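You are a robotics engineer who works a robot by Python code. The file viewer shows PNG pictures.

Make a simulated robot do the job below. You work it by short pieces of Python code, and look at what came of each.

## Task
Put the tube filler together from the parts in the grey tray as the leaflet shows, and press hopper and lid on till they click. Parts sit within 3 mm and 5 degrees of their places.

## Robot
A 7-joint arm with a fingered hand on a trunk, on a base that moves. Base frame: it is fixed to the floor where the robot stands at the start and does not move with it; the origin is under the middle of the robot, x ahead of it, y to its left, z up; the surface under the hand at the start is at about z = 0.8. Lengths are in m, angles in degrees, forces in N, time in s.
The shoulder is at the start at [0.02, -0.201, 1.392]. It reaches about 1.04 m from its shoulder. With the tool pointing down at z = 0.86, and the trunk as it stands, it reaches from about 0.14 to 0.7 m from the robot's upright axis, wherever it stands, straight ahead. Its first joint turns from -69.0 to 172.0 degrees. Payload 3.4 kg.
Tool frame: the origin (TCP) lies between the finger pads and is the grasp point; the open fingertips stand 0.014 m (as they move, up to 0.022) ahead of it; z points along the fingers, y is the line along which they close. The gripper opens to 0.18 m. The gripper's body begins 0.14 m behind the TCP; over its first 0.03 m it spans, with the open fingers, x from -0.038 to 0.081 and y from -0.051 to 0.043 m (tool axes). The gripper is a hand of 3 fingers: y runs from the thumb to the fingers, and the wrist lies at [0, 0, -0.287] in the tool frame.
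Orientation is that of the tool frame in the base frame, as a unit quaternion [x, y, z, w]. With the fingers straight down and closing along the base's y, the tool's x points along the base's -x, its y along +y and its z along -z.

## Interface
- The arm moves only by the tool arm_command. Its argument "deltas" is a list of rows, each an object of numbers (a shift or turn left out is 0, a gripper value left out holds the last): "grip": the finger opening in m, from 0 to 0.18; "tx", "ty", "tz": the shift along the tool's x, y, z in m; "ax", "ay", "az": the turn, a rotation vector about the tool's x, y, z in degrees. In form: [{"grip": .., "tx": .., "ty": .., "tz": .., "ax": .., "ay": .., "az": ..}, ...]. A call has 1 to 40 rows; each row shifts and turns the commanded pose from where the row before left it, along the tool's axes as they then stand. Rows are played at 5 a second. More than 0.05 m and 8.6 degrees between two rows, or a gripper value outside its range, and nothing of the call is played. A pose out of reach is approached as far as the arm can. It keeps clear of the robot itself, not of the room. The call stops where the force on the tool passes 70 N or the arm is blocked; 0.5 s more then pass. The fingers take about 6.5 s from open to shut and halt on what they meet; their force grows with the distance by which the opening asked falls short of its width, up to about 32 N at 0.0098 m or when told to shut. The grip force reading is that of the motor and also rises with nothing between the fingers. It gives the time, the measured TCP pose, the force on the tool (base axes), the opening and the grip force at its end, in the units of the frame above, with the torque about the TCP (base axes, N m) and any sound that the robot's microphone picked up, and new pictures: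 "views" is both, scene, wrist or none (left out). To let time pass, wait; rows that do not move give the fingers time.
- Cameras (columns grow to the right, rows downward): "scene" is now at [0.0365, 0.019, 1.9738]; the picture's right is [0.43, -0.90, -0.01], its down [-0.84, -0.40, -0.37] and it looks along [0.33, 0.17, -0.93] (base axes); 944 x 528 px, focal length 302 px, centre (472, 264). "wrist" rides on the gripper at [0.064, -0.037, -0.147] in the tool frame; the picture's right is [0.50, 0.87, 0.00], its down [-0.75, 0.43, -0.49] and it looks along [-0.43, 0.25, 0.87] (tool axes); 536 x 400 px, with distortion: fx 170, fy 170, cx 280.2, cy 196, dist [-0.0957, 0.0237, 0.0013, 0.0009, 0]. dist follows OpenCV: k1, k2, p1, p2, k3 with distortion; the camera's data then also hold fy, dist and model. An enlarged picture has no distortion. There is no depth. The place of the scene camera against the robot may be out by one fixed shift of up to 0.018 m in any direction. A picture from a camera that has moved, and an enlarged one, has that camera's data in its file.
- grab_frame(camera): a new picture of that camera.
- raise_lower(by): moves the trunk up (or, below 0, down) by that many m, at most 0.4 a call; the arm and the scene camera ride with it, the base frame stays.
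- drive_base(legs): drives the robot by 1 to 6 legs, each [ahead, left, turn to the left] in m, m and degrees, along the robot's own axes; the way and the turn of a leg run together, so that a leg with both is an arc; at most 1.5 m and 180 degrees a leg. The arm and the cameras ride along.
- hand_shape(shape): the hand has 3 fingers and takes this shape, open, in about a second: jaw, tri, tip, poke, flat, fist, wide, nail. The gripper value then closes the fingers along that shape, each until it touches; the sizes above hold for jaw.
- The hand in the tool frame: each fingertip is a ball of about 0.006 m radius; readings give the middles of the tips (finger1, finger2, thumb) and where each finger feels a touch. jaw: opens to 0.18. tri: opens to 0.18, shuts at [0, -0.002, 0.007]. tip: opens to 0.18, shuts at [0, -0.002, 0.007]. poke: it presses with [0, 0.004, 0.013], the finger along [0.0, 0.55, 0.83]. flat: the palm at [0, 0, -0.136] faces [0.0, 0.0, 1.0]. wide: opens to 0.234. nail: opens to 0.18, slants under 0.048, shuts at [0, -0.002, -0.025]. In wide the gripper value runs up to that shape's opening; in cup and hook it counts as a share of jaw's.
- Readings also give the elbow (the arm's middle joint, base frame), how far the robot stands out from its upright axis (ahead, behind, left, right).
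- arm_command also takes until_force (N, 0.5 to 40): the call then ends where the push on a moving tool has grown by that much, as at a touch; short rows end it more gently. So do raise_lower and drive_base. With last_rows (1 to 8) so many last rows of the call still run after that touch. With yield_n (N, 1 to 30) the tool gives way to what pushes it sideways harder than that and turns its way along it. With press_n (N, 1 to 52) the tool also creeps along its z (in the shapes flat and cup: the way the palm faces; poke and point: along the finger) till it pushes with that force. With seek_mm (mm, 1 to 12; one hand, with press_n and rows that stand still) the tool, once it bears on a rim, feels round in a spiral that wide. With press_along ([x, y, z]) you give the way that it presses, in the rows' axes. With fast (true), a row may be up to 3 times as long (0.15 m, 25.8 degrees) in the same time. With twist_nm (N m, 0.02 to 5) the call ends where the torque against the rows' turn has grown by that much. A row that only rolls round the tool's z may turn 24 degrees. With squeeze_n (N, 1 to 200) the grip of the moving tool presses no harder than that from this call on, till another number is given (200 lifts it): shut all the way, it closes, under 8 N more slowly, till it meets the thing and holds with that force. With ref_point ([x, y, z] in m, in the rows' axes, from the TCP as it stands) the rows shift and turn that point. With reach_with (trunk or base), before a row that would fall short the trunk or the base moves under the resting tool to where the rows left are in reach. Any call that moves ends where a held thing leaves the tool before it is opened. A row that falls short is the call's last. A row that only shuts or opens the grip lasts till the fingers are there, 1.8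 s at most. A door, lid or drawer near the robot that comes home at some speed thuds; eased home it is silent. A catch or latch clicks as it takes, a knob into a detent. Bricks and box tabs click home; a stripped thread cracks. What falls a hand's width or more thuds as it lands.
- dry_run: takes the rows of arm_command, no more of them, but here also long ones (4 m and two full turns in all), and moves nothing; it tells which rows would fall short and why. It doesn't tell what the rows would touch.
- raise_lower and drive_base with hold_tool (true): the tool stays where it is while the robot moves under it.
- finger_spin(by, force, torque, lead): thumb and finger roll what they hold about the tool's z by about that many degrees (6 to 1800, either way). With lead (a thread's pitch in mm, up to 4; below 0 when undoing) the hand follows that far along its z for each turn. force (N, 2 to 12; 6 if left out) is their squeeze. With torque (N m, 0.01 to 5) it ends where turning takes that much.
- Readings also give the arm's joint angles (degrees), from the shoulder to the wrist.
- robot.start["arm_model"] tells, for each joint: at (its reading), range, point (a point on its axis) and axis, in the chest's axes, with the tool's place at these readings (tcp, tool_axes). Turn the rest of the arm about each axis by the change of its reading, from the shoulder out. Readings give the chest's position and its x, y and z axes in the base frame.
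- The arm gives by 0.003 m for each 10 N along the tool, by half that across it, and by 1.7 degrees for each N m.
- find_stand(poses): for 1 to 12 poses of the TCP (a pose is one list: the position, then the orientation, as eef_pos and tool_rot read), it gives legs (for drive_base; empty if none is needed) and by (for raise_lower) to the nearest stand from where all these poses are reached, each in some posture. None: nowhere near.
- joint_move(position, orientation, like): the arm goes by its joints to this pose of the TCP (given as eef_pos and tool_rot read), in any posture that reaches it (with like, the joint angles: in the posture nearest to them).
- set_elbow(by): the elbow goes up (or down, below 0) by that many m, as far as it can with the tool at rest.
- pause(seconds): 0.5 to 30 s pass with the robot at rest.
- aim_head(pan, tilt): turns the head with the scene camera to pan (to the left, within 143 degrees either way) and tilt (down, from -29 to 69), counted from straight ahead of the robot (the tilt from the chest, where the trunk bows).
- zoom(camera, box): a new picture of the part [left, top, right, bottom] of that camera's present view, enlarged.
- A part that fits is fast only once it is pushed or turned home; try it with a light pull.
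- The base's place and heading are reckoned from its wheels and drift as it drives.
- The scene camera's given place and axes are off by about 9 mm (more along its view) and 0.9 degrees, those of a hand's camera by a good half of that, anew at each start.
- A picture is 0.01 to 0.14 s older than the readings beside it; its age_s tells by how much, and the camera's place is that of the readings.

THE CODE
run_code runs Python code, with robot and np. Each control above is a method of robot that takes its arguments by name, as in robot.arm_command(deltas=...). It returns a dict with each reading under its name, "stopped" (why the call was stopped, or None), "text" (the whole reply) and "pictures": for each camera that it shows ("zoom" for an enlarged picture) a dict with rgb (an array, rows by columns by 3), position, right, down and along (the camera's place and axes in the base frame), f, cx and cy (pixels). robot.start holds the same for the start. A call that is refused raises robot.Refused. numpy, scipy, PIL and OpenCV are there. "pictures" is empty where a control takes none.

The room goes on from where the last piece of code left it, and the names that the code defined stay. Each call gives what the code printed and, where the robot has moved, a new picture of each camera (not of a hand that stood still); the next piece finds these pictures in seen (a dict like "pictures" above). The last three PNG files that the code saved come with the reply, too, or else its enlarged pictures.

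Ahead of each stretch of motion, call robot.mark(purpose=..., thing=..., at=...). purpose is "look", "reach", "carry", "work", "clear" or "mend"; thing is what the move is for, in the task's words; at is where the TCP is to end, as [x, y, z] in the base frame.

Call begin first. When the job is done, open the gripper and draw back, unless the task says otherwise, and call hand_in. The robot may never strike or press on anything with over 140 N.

Request:
begin()

```text
The code runs in /workdir/runs/start0.
time: 0.0
eef_pos: [0.416, -0.3288, 1.2139]
tool_rot: [0.001, 1.0, 0.0, 0.0]
ft_force: [-1.1, 0.9, 0.1]
wrist_torque: [0.0, 0.05, 0.0]
finger_gap: 0.1799
finger_force: 0.1
shape: jaw
fingertips: [[0.0826, 0.0481, 0.0069], [-0.0824, 0.0482, 0.0071], [-0.0001, -0.096, 0.0067]]
joint angles: [-25.2, 118.7, 25.9, 110.3, -66.6, 79.3, 120.8]
elbow: [0.131, -0.5294, 1.5578]
trunk travel left (down, up): [-0.498, 0.045]
robot x, y, heading: [-0.0018, 0.0009, 0.2]
stands out: [0.509, 0.256, 0.24, 0.625]
chest position: [0.0027, -0.0065, 1.3916]
chest axes: [[1.0, 0.0, -0.0032], [0.0, 1.0, 0.0054], [0.0032, -0.0054, 1.0]]
head pan, tilt: [25.7, 68.1]
at 0 s; pictures: scene, wrist
```

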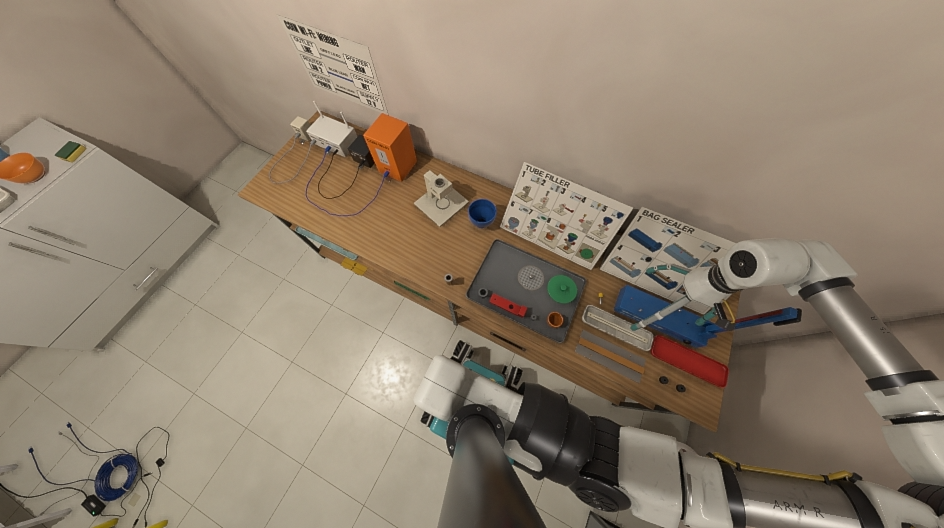

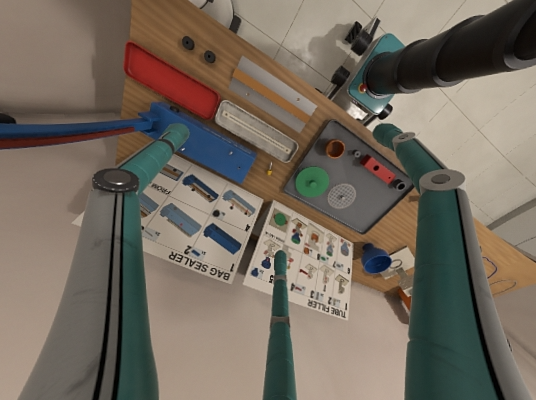

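```python
from PIL import Image
import cv2, json
def save(p,name,scale=1):
    im=Image.fromarray(p['rgb'])
    if scale!=1: im=im.resize((int(im.width*scale),int(im.height*scale)),Image.LANCZOS)
    im.save(name)
z1=robot.zoom(camera='scene',box=[490,155,650,275])
print(z1['text'])
p=z1['pictures']['zoom']; print(p['rgb'].shape,{k:v for k,v in p.items() if k!='rgb'})
z2=robot.zoom(camera='scene',box=[435,230,595,350])
z3=robot.zoom(camera='scene',box=[400,160,510,240])
print(robot.start.keys()); print(robot.start['arm_model'])
print({k:v for k,v in robot.start['pictures']['scene'].items() if k!='rgb'})
print({k:v for k,v in robot.start['pictures']['wrist'].items() if k!='rgb'})
```

```text
4.40 times; it has an f, cx and cy of its own
(528, 944, 3) {'position': array([0.0365, 0.019 , 1.9738]), 'right': array([ 0.4341, -0.9009, -0.0057]), 'down': array([-0.8364, -0.4007, -0.374 ]), 'along': array([ 0.3346,  0.1671, -0.9274]), 'f': 1330.6, 'cx': 40.8, 'cy': 479.6, 'age_s': 0.039}
dict_keys(['stopped', 'text', 'time', 'eef_pos', 'tool_rot', 'ft_force', 'wrist_torque', 'finger_gap', 'finger_force', 'shape', 'fingertips', 'joint angles', 'elbow', 'trunk travel left (down, up)', 'robot x, y, heading', 'stands out', 'chest position', 'chest axes', 'head pan, tilt', 'pictures', 'arm_model'])
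{'at': [-25.24, 118.73, 25.93, 110.31, -66.6, 79.32, 120.83], 'range': [[-66.0, 170.0], [-23.0, 147.0], [-147.0, 147.0], [2.0, 144.0], [-164.0, 164.0], [-115.0, 115.0], [-172.0, 172.0]], 'point': [[0.0173, -0.1185, 0.0012], [0.0173, -0.1935, 0.0016], [0.0409, -0.2944, 0.0524], [0.1272, -0.5232, 0.1698], [0.2404, -0.4903, 0.1615], [0.4107, -0.3124, 0.1157], [0.4109, -0.313, 0.0607]], 'axis': [[0.0, -1.0, 0.0054], [-0.9054, 0.0023, 0.4247], [0.2041, -0.8745, 0.44], [-0.061, 0.4372, 0.8973], [0.8455, 0.5005, -0.1863], [-0.5111, 0.8594, -0.0109], [0.0046, -0.0099, -0.9999]], 'slides': [False, False, False, False, False, False, False], 'tcp': [0.412, -0.3153, -0.1715], 'tool_axes': [[-1.0, 0.0016, -0.0047], [0.0016, 0.9999, -0.0099], [0.0046, -0.0099, -0.9999]]}
{'position': array([0.0365, 0.019 , 1.9738]), 'right': array([ 0.4341, -0.9009, -0.0057]), 'down': array([-0.8364, -0.4007, -0.374 ]), 'along': array([ 0.3346,  0.1671, -0.9274]), 'f': 302.4, 'cx': 472.0, 'cy': 264.0, 'age_s': 0.039}
{'position': array([ 0.3535, -0.3651,  1.3608]), 'right': array([-4.988e-01,  8.667e-01,  2.000e-04]), 'down': array([0.7542, 0.434 , 0.4928]), 'along': array([ 0.427 ,  0.2459, -0.8701]), 'f': 170.0, 'cx': 280.2, 'cy': 196.0, 'fy': 170.0, 'dist': array([-0.0957,  0.0237,  0.0013,  0.0009,  0.    ]), 'model': 'radial', 'age_s': 0.046}
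at 0 s; pictures: 002_zoom.png, 003_zoom.png, 004_zoom.png
```

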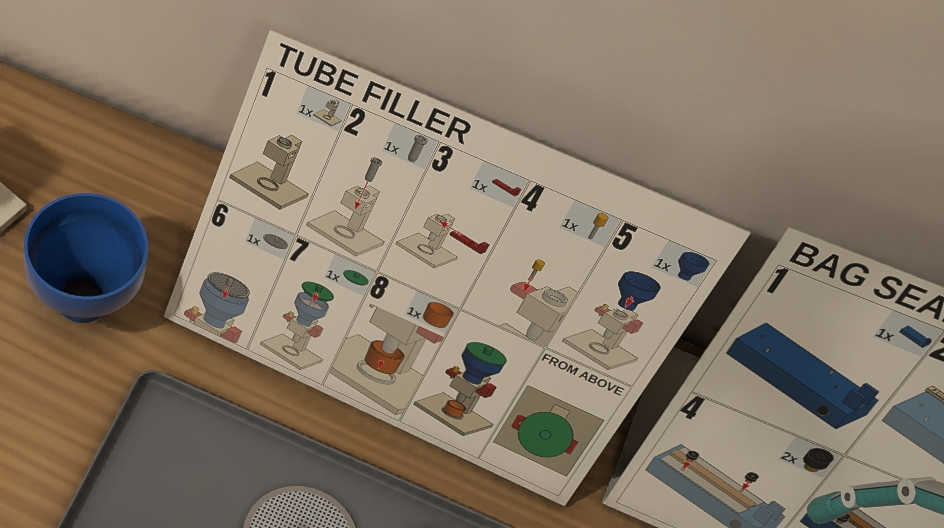

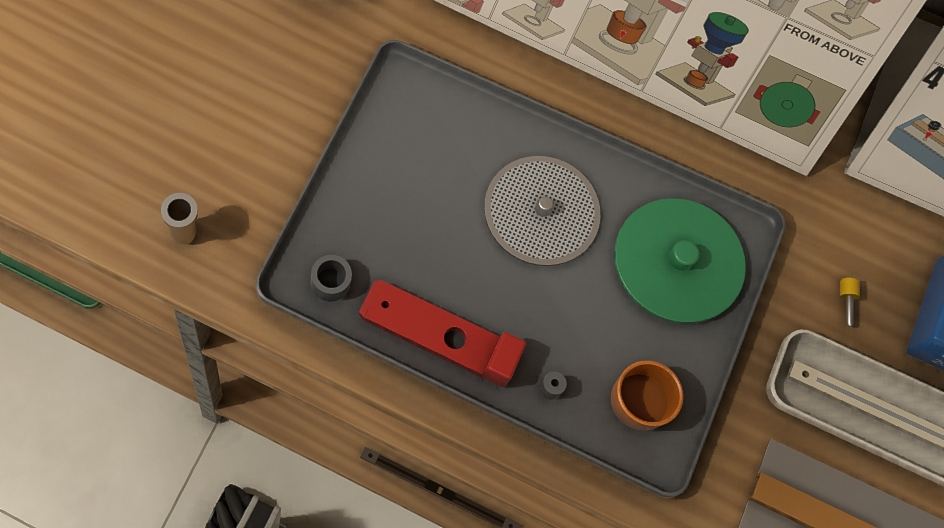

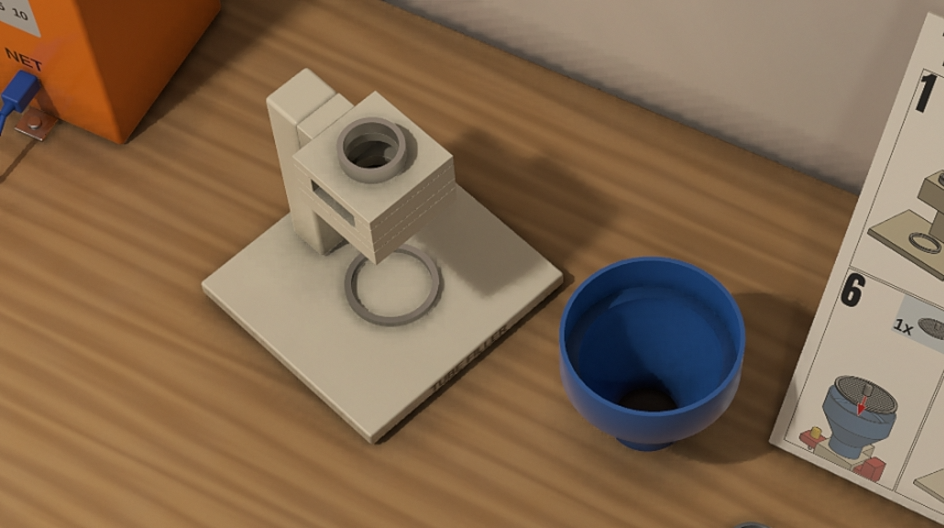

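```python
def zm(box,cam='scene'):
    return robot.zoom(camera=cam,box=box)['pictures']['zoom']
def ray(p,u,v):
    u=np.asarray(u,float); v=np.asarray(v,float)
    if 'dist' in p and p.get('dist') is not None:
        K=np.array([[p['f'],0,p['cx']],[0,p.get('fy',p['f']),p['cy']],[0,0,1]])
        q=cv2.undistortPointsIter(np.array([[[u,v]]],float),K,np.array(p['dist']),None,None,(3,100,1e-9))[0,0]
        x,y=q
    else:
        x=(u-p['cx'])/p['f']; y=(v-p['cy'])/p['f']
    d=p['right']*x+p['down']*y+p['along']
    return np.array(p['position']), d/np.linalg.norm(d)
def onz(p,u,v,z):
    o,d=ray(p,u,v); return o+d*(z-o[2])/d[2]
def proj(p,X):
    X=np.atleast_2d(np.array(X,float))-p['position']
    x=X@p['right']/(X@p['along']); y=X@p['down']/(X@p['along'])
    if 'dist' in p and p.get('dist') is not None:
        k1,k2,p1,p2,k3=p['dist']; r2=x*x+y*y; s=1+k1*r2+k2*r2*r2+k3*r2**3
        x,y=x*s+2*p1*x*y+p2*(r2+2*x*x), y*s+p1*(r2+2*y*y)+2*p2*x*y
    return np.stack([x*p['f']+p['cx'],y*p.get('fy',p['f'])+p['cy']],1)
# stack several pictures
def zavg(box,n=4,cam='scene'):
    ps=[zm(box,cam) for _ in range(n)]
    p=dict(ps[0]); p['rgb']=np.mean([q['rgb'].astype(float) for q in ps],0).round().astype(np.uint8); return p
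A=zavg([490,158,647,246]); B=zavg([490,188,647,276])
P1=z1['pictures']['zoom']
c=np.array([[269,31],[750,232],[566,505],[164,316]],float)
def conv(c,a,b): return np.stack([(c[:,0]-a['cx'])/a['f']*b['f']+b['cx'],(c[:,1]-a['cy'])/a['f']*b['f']+b['cy']],1)
W,H=2400,1600
dst=np.float32([[0,0],[W,0],[W,H],[0,H]])
ra=cv2.warpPerspective(A['rgb'],cv2.getPerspectiveTransform(np.float32(conv(c,P1,A)),dst),(W,H),flags=cv2.INTER_CUBIC)
rb=cv2.warpPerspective(B['rgb'],cv2.getPerspectiveTransform(np.float32(conv(c,P1,B)),dst),(W,H),flags=cv2.INTER_CUBIC)
Image.fromarray(ra[180:920,0:1450]).save('l1.png');Image.fromarray(ra[180:920,950:2400]).save('l2.png');Image.fromarray(rb[860:1600,0:2400]).save('l3.png')
```

```text
at 0 s; pictures: l1.png, l2.png
```

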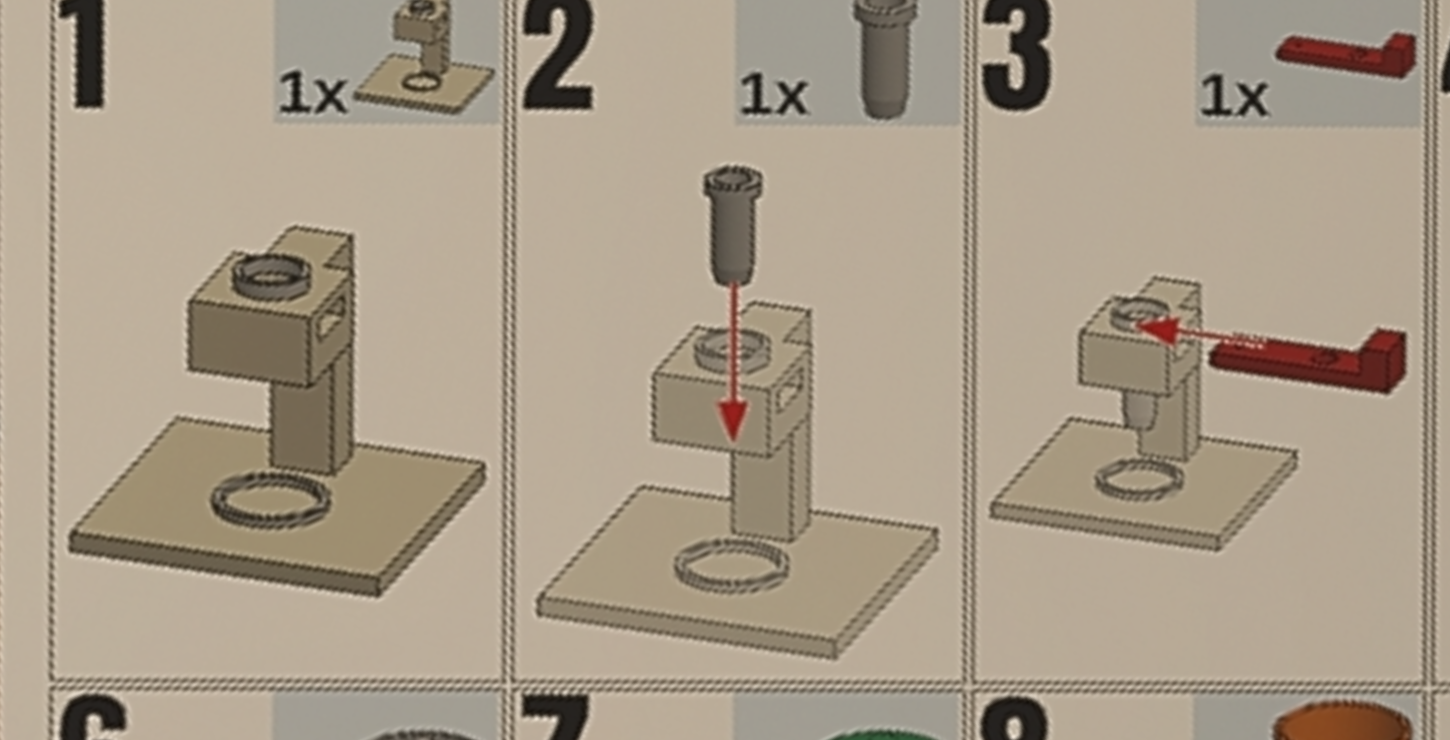

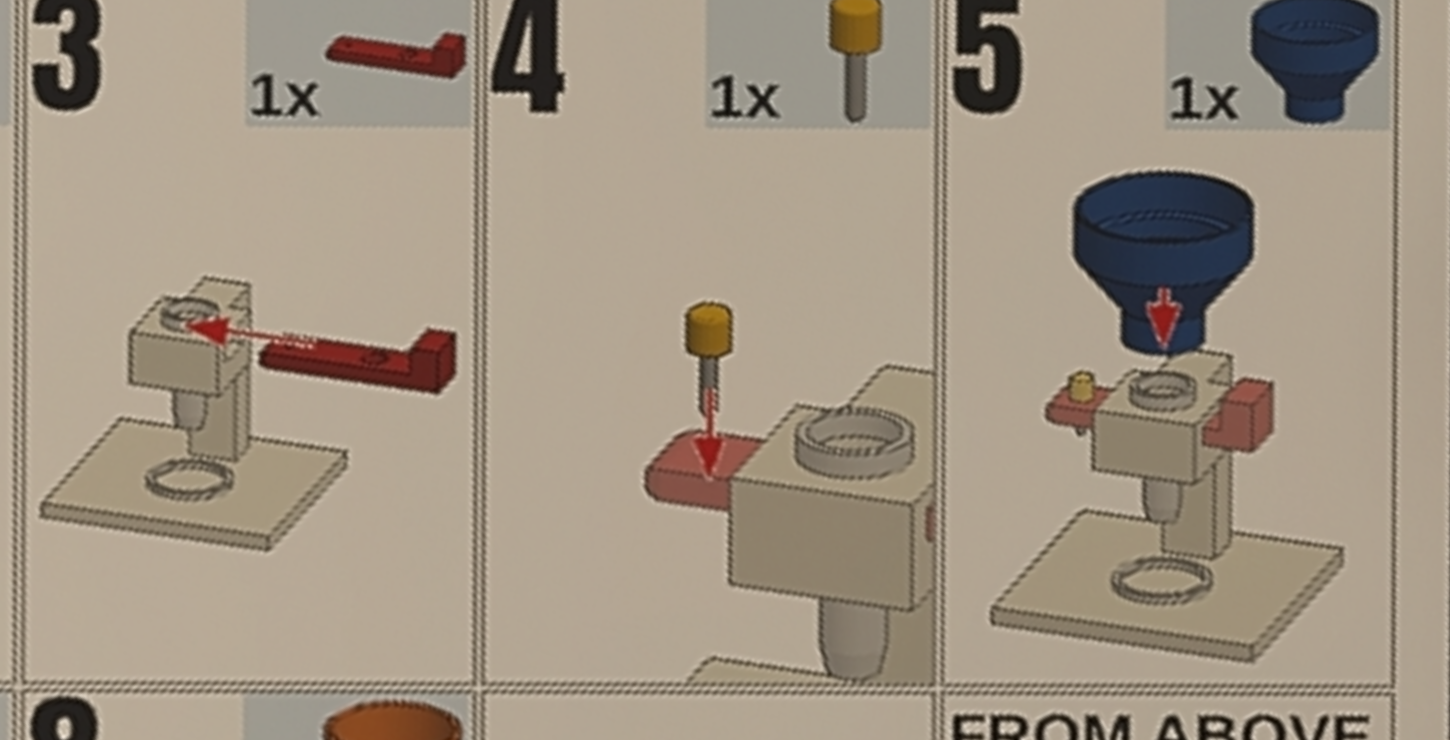

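```python
Image.fromarray(rb[860:1600,0:1450]).save('l3.png');Image.fromarray(rb[860:1600,950:2400]).save('l4.png')
```

```text
at 0 s; pictures: l3.png, l4.png
```

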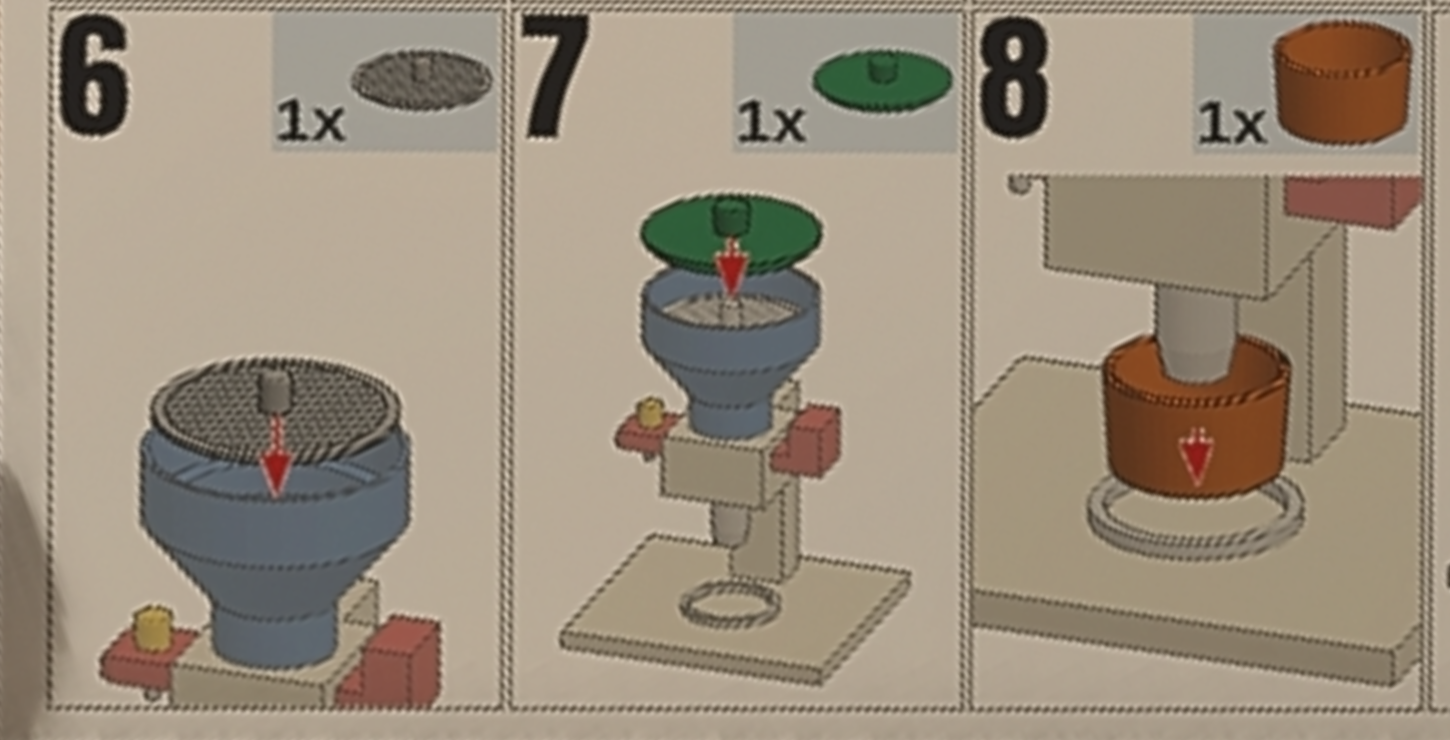

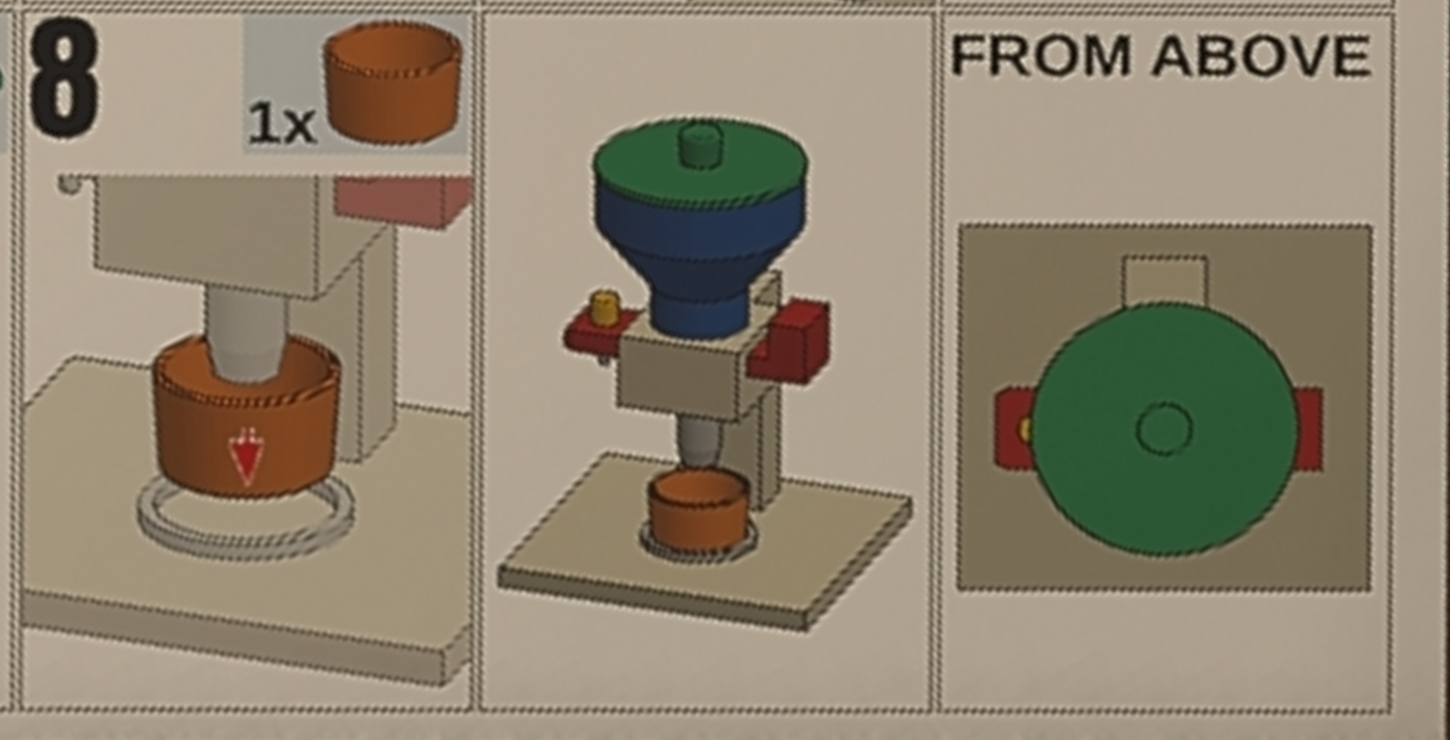

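```python
S0={}
S0['tube']=zavg([430,255,530,311]); S0['slide']=zavg([480,280,580,336]); S0['pin']=zavg([540,265,640,321])
S0['stand']=zavg([400,165,510,230])
for k in ['tube','slide','pin']: save(S0[k],k+'.png',1.5)
```

```text
at 0 s; pictures: tube.png, slide.png, pin.png
```

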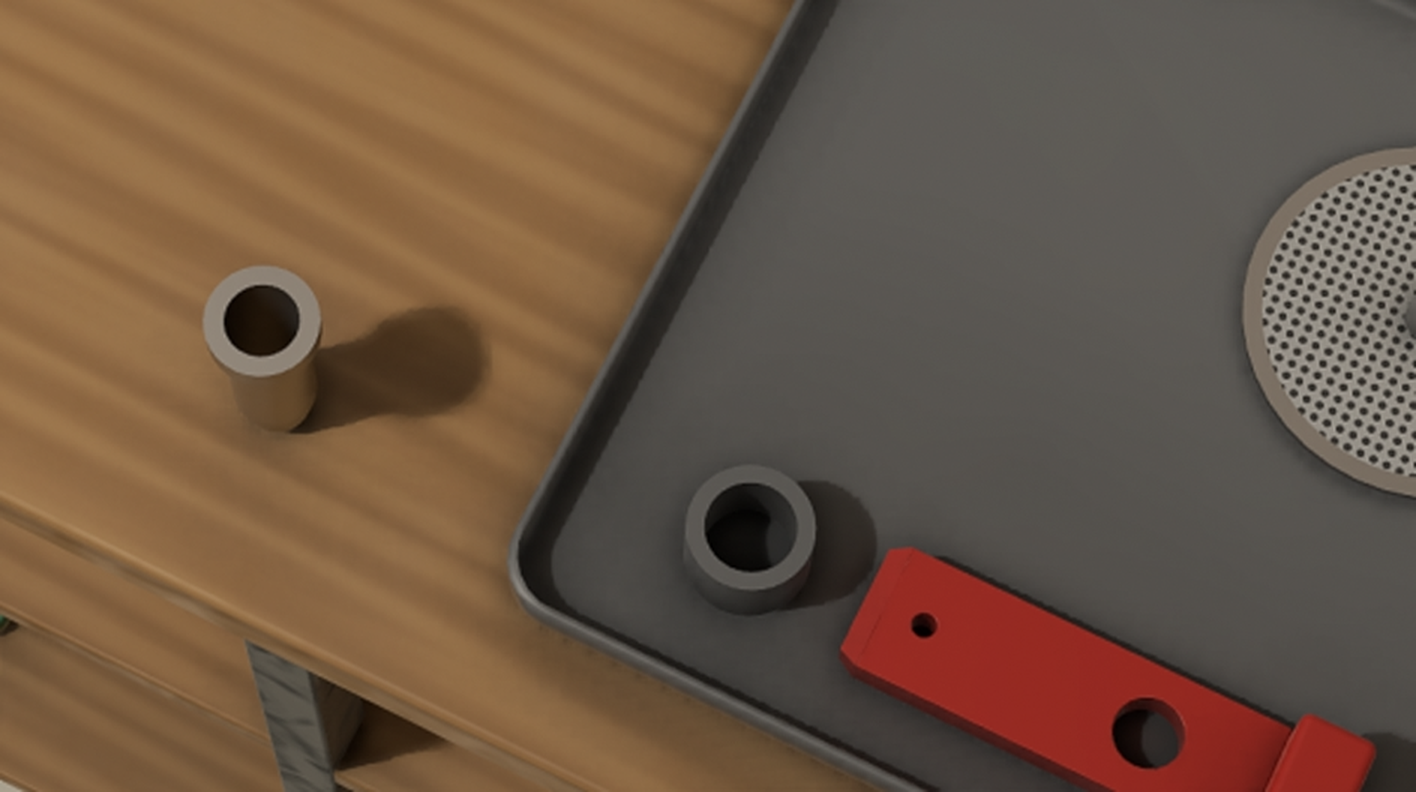

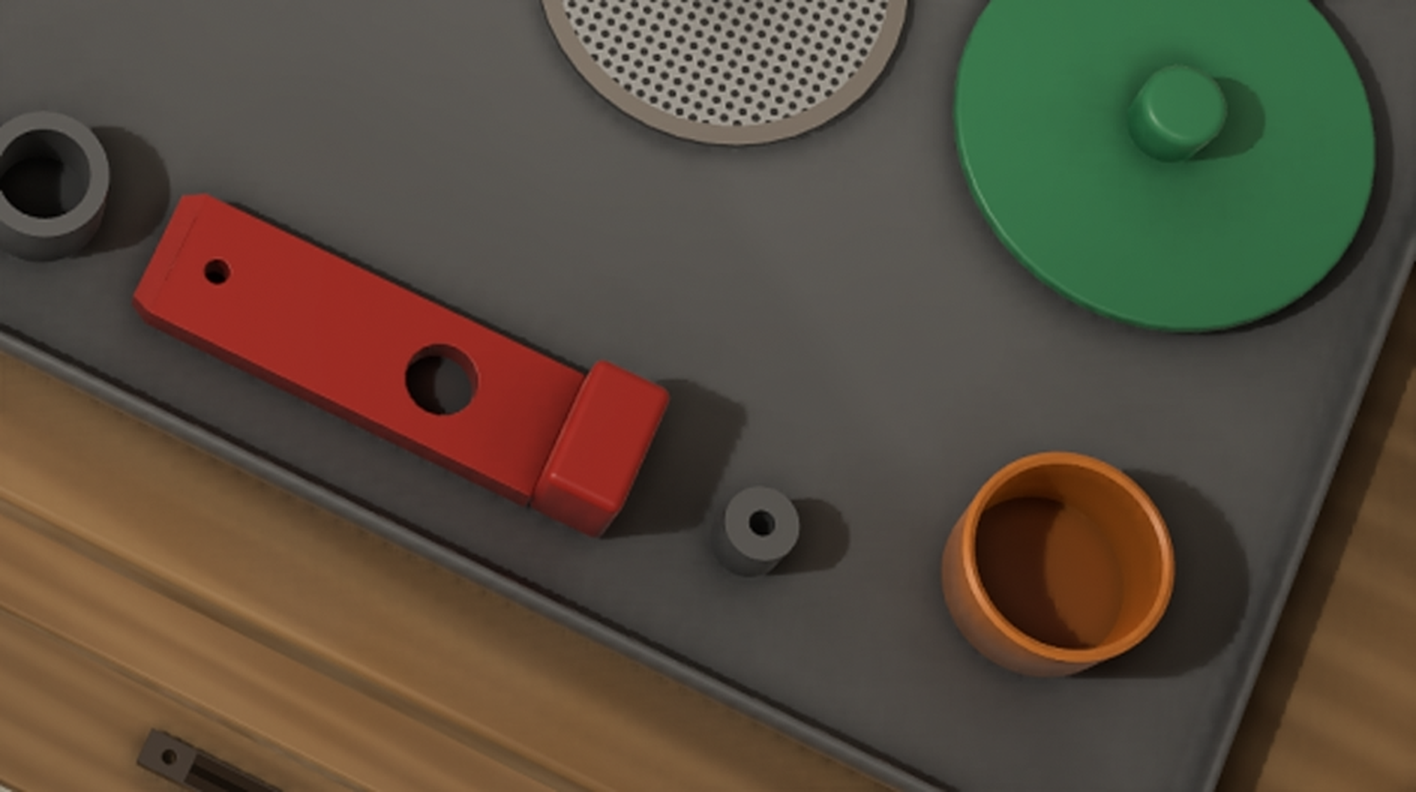

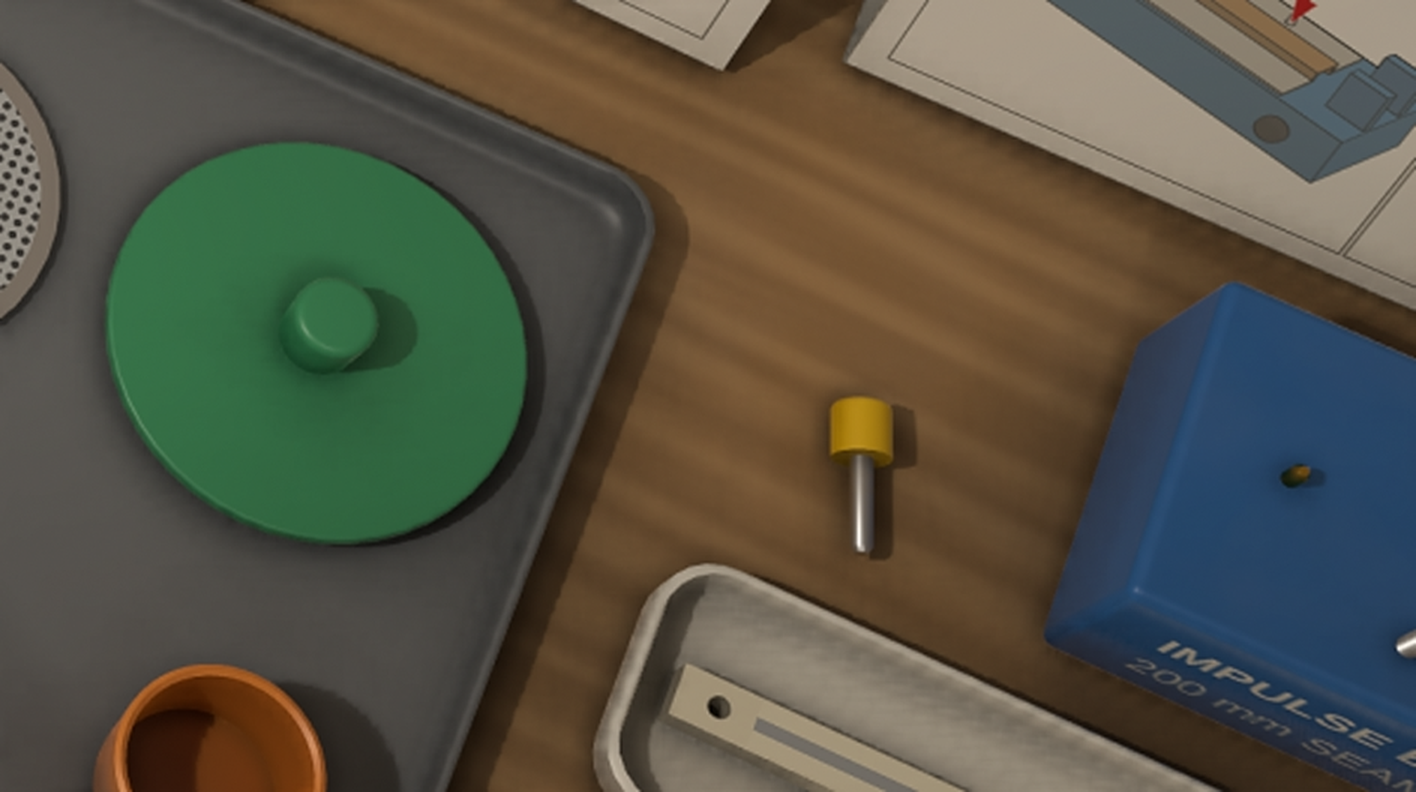

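```python
W0={}
W0['a']=zavg([335,130,425,200],cam='wrist'); W0['b']=zavg([345,230,435,300],cam='wrist'); W0['c']=zavg([255,130,365,215],cam='wrist')
for k in 'abc': save(W0[k],'w'+k+'.png',2); print(W0[k]['rgb'].shape,{a:v for a,v in W0[k].items() if a!='rgb'})
```

```text
(396, 536, 3) {'position': array([ 0.3535, -0.3651,  1.3608]), 'right': array([-4.988e-01,  8.667e-01,  2.000e-04]), 'down': array([0.7542, 0.434 , 0.4928]), 'along': array([ 0.427 ,  0.2459, -0.8701]), 'f': 891.3, 'cx': -285.8, 'cy': 374.1, 'age_s': 0.046}
(396, 536, 3) {'position': array([ 0.3535, -0.3651,  1.3608]), 'right': array([-4.988e-01,  8.667e-01,  2.000e-04]), 'down': array([0.7542, 0.434 , 0.4928]), 'along': array([ 0.427 ,  0.2459, -0.8701]), 'f': 853.5, 'cx': -321.6, 'cy': -173.3, 'age_s': 0.046}
(396, 536, 3) {'position': array([ 0.3535, -0.3651,  1.3608]), 'right': array([-4.988e-01,  8.667e-01,  2.000e-04]), 'down': array([0.7542, 0.434 , 0.4928]), 'along': array([ 0.427 ,  0.2459, -0.8701]), 'f': 763.3, 'cx': 128.1, 'cy': 308.3, 'age_s': 0.046}
at 0 s; pictures: wa.png, wb.png, wc.png
```

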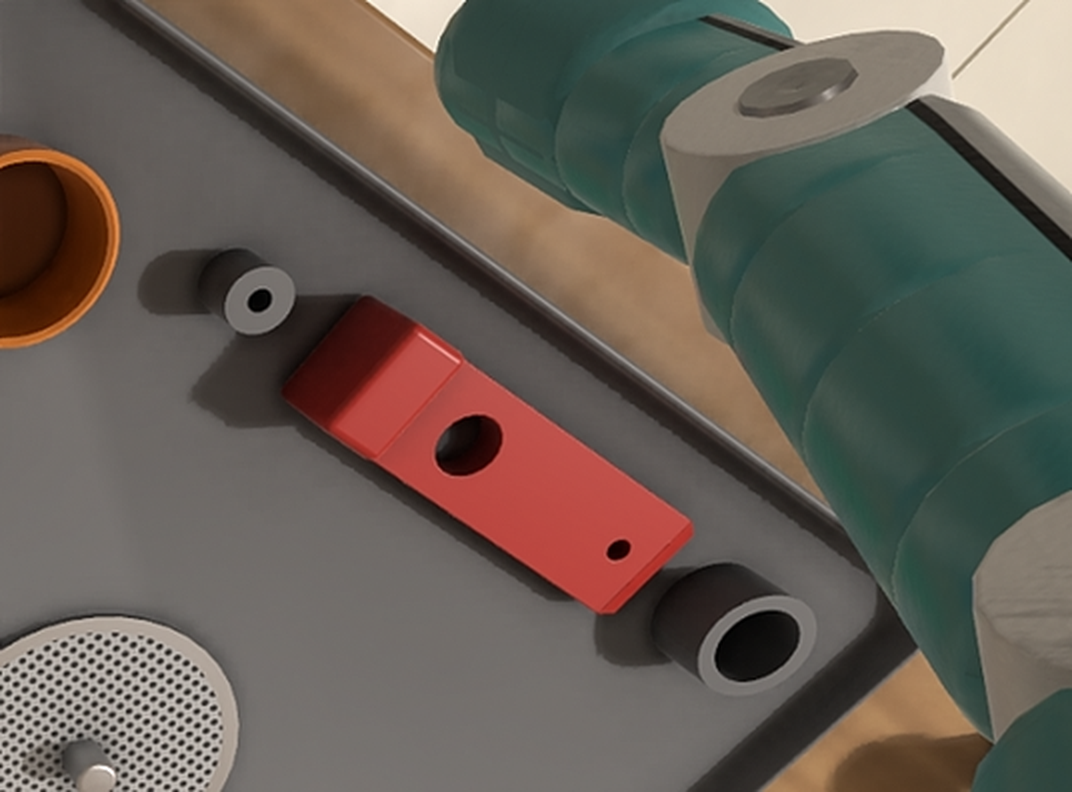

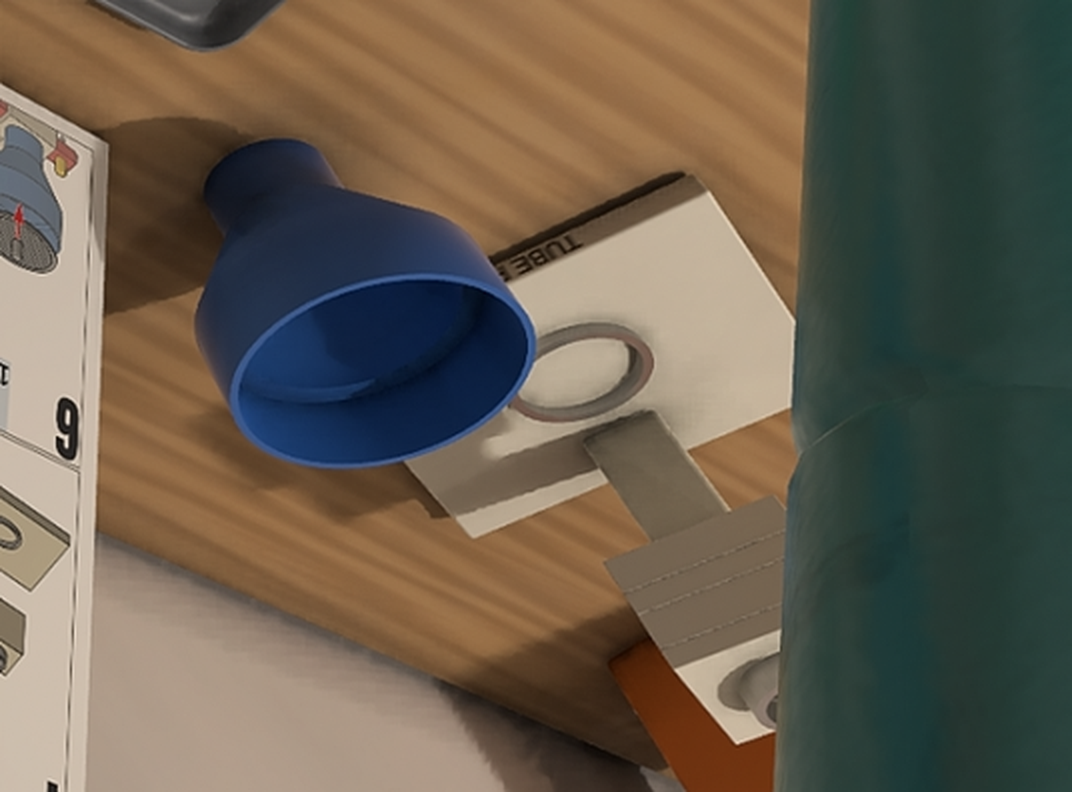

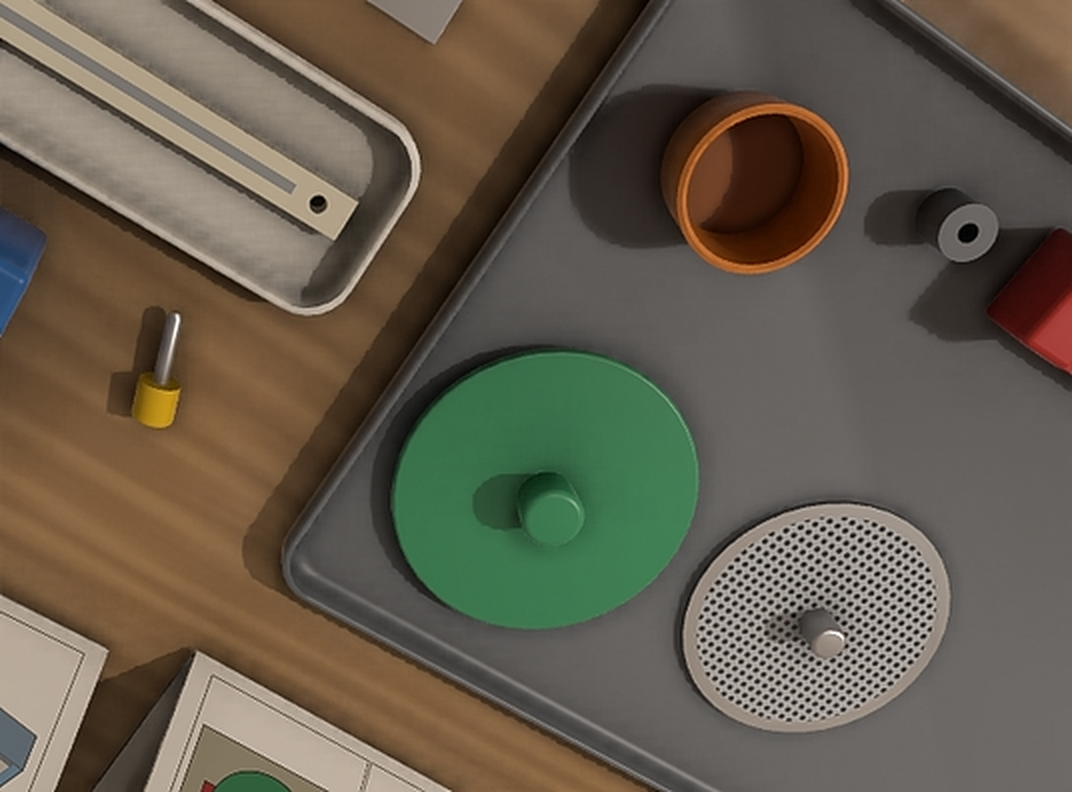

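```python
np.set_printoptions(precision=4,suppress=True,linewidth=160)
def tri(obs):
    A=np.zeros((3,3));b=np.zeros(3);R=[]
    for p,u,v in obs:
        o,d=ray(p,u,v);M=np.eye(3)-np.outer(d,d);A+=M;b+=M@o;R.append((o,M))
    X=np.linalg.solve(A,b);return X,[round(float(np.linalg.norm(M@(X-o))),4) for o,M in R]
s=lambda k,u,v:(S0[k],u/1.5,v/1.5); w=lambda k,u,v:(W0[k],u/2,v/2)
Z3=z3['pictures']['zoom'];Z2=z2['pictures']['zoom']
obs0={'pinholder':[s('slide',762,523),w('a',260,300)],
'tubeholder':[s('tube',750,527),w('a',757,645)],
'smallhole':[s('slide',217,271),w('a',619,550)],
'bighole':[s('slide',442,379),w('a',468,445)],
'cup':[s('slide',1069,557),w('c',763,186)],
'lidknob':[s('pin',332,319),w('c',553,515)],
'pintip':[s('pin',863,551),w('c',176,313)],
'barhole':[s('pin',719,707),w('c',318,203)],
'sieveknob':[(Z2,546,203),w('c',828,643)],
'base corner FL':[(Z3,372,438),w('b',708,191)],
'base corner BR?':[(Z3,393,284),w('b',582,373)],
'head top FR':[(Z3,454,157),w('b',675,668)],
'hopper':[(Z3,652,337),w('b',383,371)],
}
for k,o in obs0.items(): print(k,*tri(o))
save(S0['stand'],'stand.png',2)
```

```text
pinholder [ 0.3546 -0.0803  0.8363] [0.0015, 0.0015]
tubeholder [0.3583 0.1336 0.8427] [0.002, 0.002]
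smallhole [0.3574 0.0799 0.8296] [0.002, 0.002]
bighole [0.3563 0.0121 0.8285] [0.0017, 0.0017]
cup [ 0.3776 -0.156   0.8468] [0.0007, 0.0007]
lidknob [ 0.5135 -0.1425  0.838 ] [0.002, 0.002]
pintip [ 0.5235 -0.301   0.8125] [0.0017, 0.0017]
barhole [ 0.4621 -0.277   0.8169] [0.0012, 0.0012]
sieveknob [ 0.5057 -0.0135  0.8354] [0.0022, 0.0022]
base corner FL [0.5502 0.426  0.8301] [0.0033, 0.0033]
base corner BR? [0.6569 0.4661 0.8357] [0.0029, 0.0029]
head top FR [0.679  0.421  0.9727] [0.0032, 0.0032]
hopper [0.6494 0.2732 0.9139] [0.003, 0.003]
at 0 s; pictures: stand.png
```

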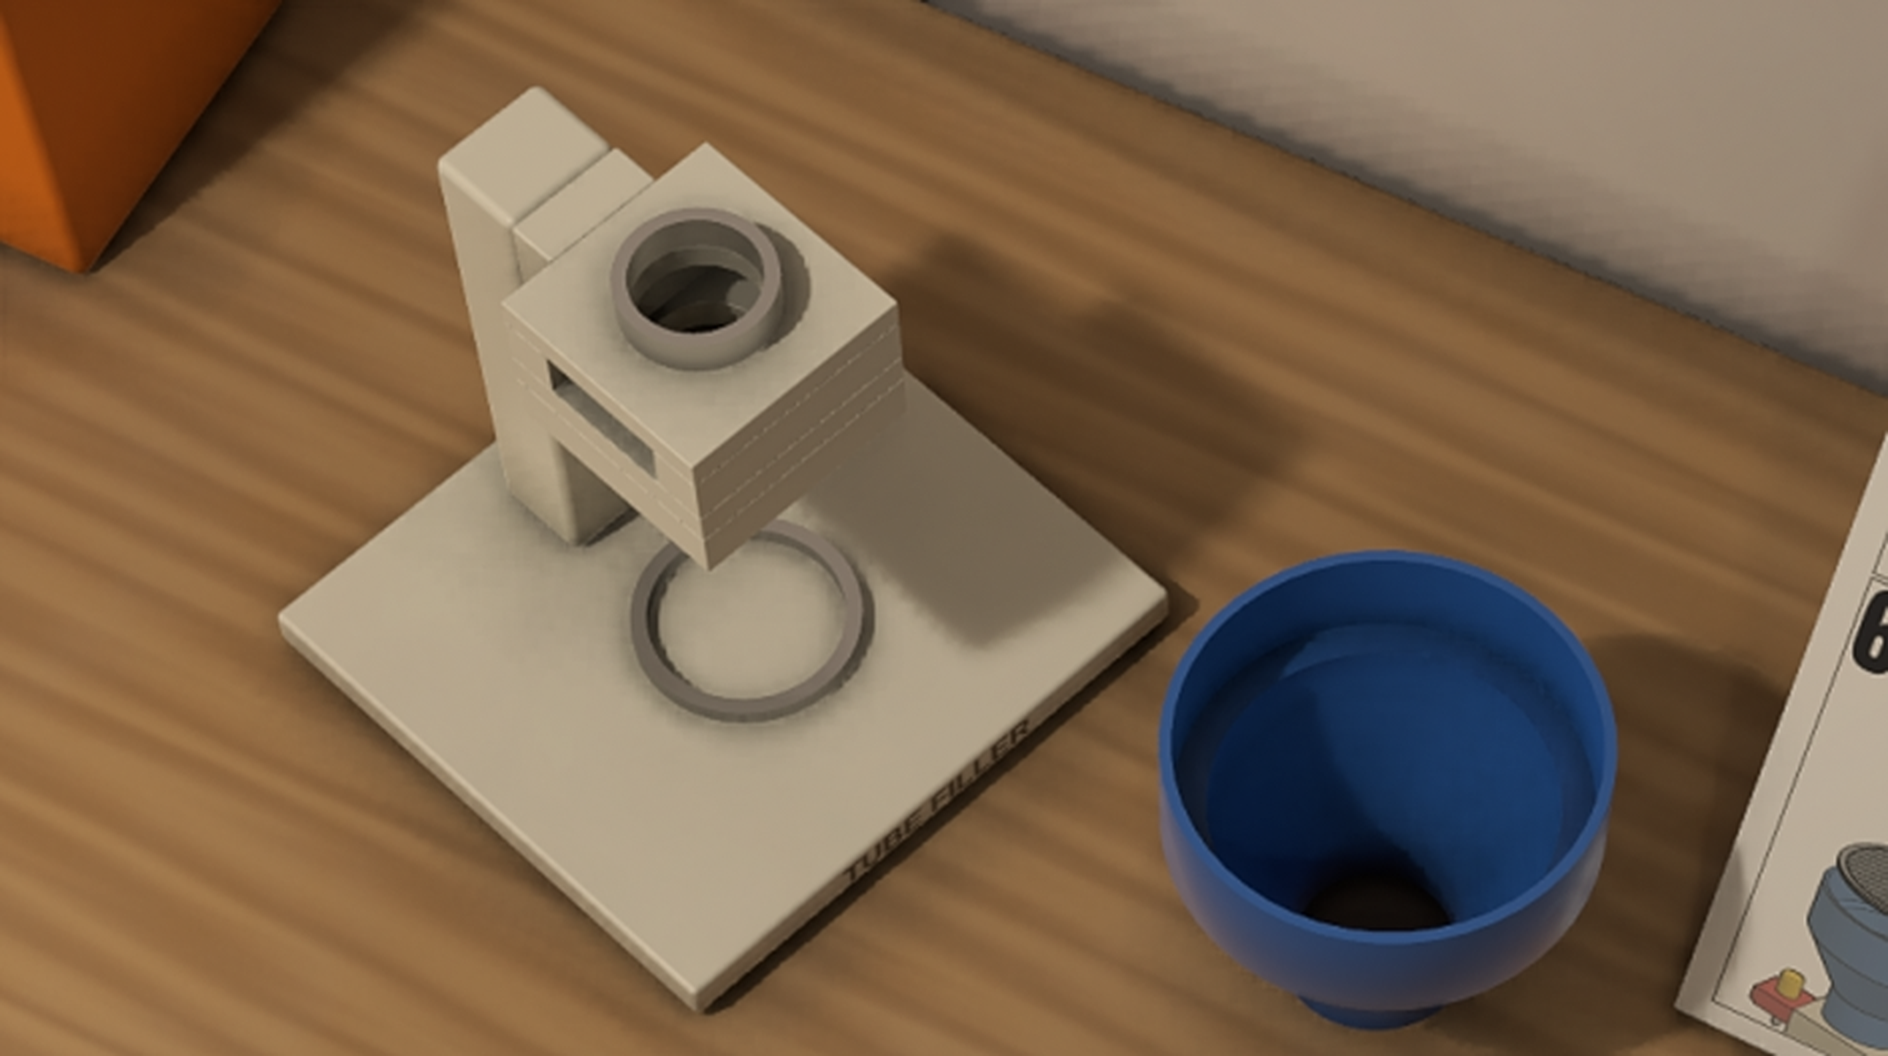

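```python
def ortho(p,xr,yr,z,res=0.001):
    xs=np.arange(xr[1],xr[0],-res);ys=np.arange(yr[1],yr[0],-res)
    Y,X=np.meshgrid(ys,xs);P=np.stack([X.ravel(),Y.ravel(),np.full(X.size,z)],1)
    uv=proj(p,P).astype(np.float32).reshape(X.shape+(2,))
    return cv2.remap(p['rgb'],uv[...,0]-0.5,uv[...,1]-0.5,cv2.INTER_CUBIC)
def grid(im,xr,yr,res,step):
    im=im.copy()
    for x in np.arange(np.ceil(xr[0]/step)*step,xr[1],step):
        r=int(round((xr[1]-x)/res));ov=im.copy();cv2.line(ov,(0,r),(im.shape[1],r),(0,255,255),1);im=cv2.addWeighted(ov,.35,im,.65,0);cv2.putText(im,'%.3f'%x,(2,r-2),0,.4,(255,255,0))
    for y in np.arange(np.ceil(yr[0]/step)*step,yr[1],step):
        c=int(round((yr[1]-y)/res));ov=im.copy();cv2.line(ov,(c,0),(c,im.shape[0]),(0,255,255),1);im=cv2.addWeighted(ov,.35,im,.65,0);cv2.putText(im,'%.3f'%y,(c+2,12),0,.4,(255,255,0))
    return im
Wd=zavg([300,100,780,370])
xr,yr=(0.1,1.0),(-0.6,0.9)
Image.fromarray(grid(ortho(Wd,xr,yr,0.81),xr,yr,.001,.1)).save('o.png')
st=lambda u,v,z:onz(S0['stand'],u/2,v/2,z)
for n,(u,v) in dict(BL=(502,303),BR=(707,143),FR=(896,302),FL=(693,469),col1=(438,162),col2=(537,86)).items(): print(n,st(u,v,.972))
for n,(u,v) in dict(BL=(278,615),FL=(698,996),FR=(1168,592)).items(): print(n,st(u,v,.828))
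print('collar',st(696,275,.982),st(611,275,.982),st(781,275,.982),st(626,275,.982),st(766,275,.982))
print('tube',onz(*s('tube',262,320),.875),onz(*s('tube',203,320),.875),onz(*s('tube',321,320),.875),onz(*s('tube',276,396),.81))
save(zavg([330,100,530,230]),'o2.png',1.5)
save(zavg([380,300,620,470]),'o3.png',1.5)
```

```text
BL [0.634  0.5098 0.972 ]
BR [0.6985 0.4868 0.972 ]
FR [0.6761 0.4222 0.972 ]
FL [0.6113 0.4444 0.972 ]
col1 [0.6644 0.5448 0.972 ]
col2 [0.6956 0.5337 0.972 ]
BL [0.6028 0.5859 0.828 ]
FL [0.5477 0.4262 0.828 ]
FR [0.7146 0.3689 0.828 ]
collar [0.6557 0.466  0.982 ] [0.6468 0.4848 0.982 ] [0.6647 0.4472 0.982 ] [0.6484 0.4815 0.982 ] [0.6631 0.4506 0.982 ]
tube [0.3429 0.2742 0.875 ] [0.3359 0.2887 0.875 ] [0.3498 0.2597 0.875 ] [0.3422 0.275  0.81  ]
at 0 s; pictures: o.png, o2.png, o3.png
```

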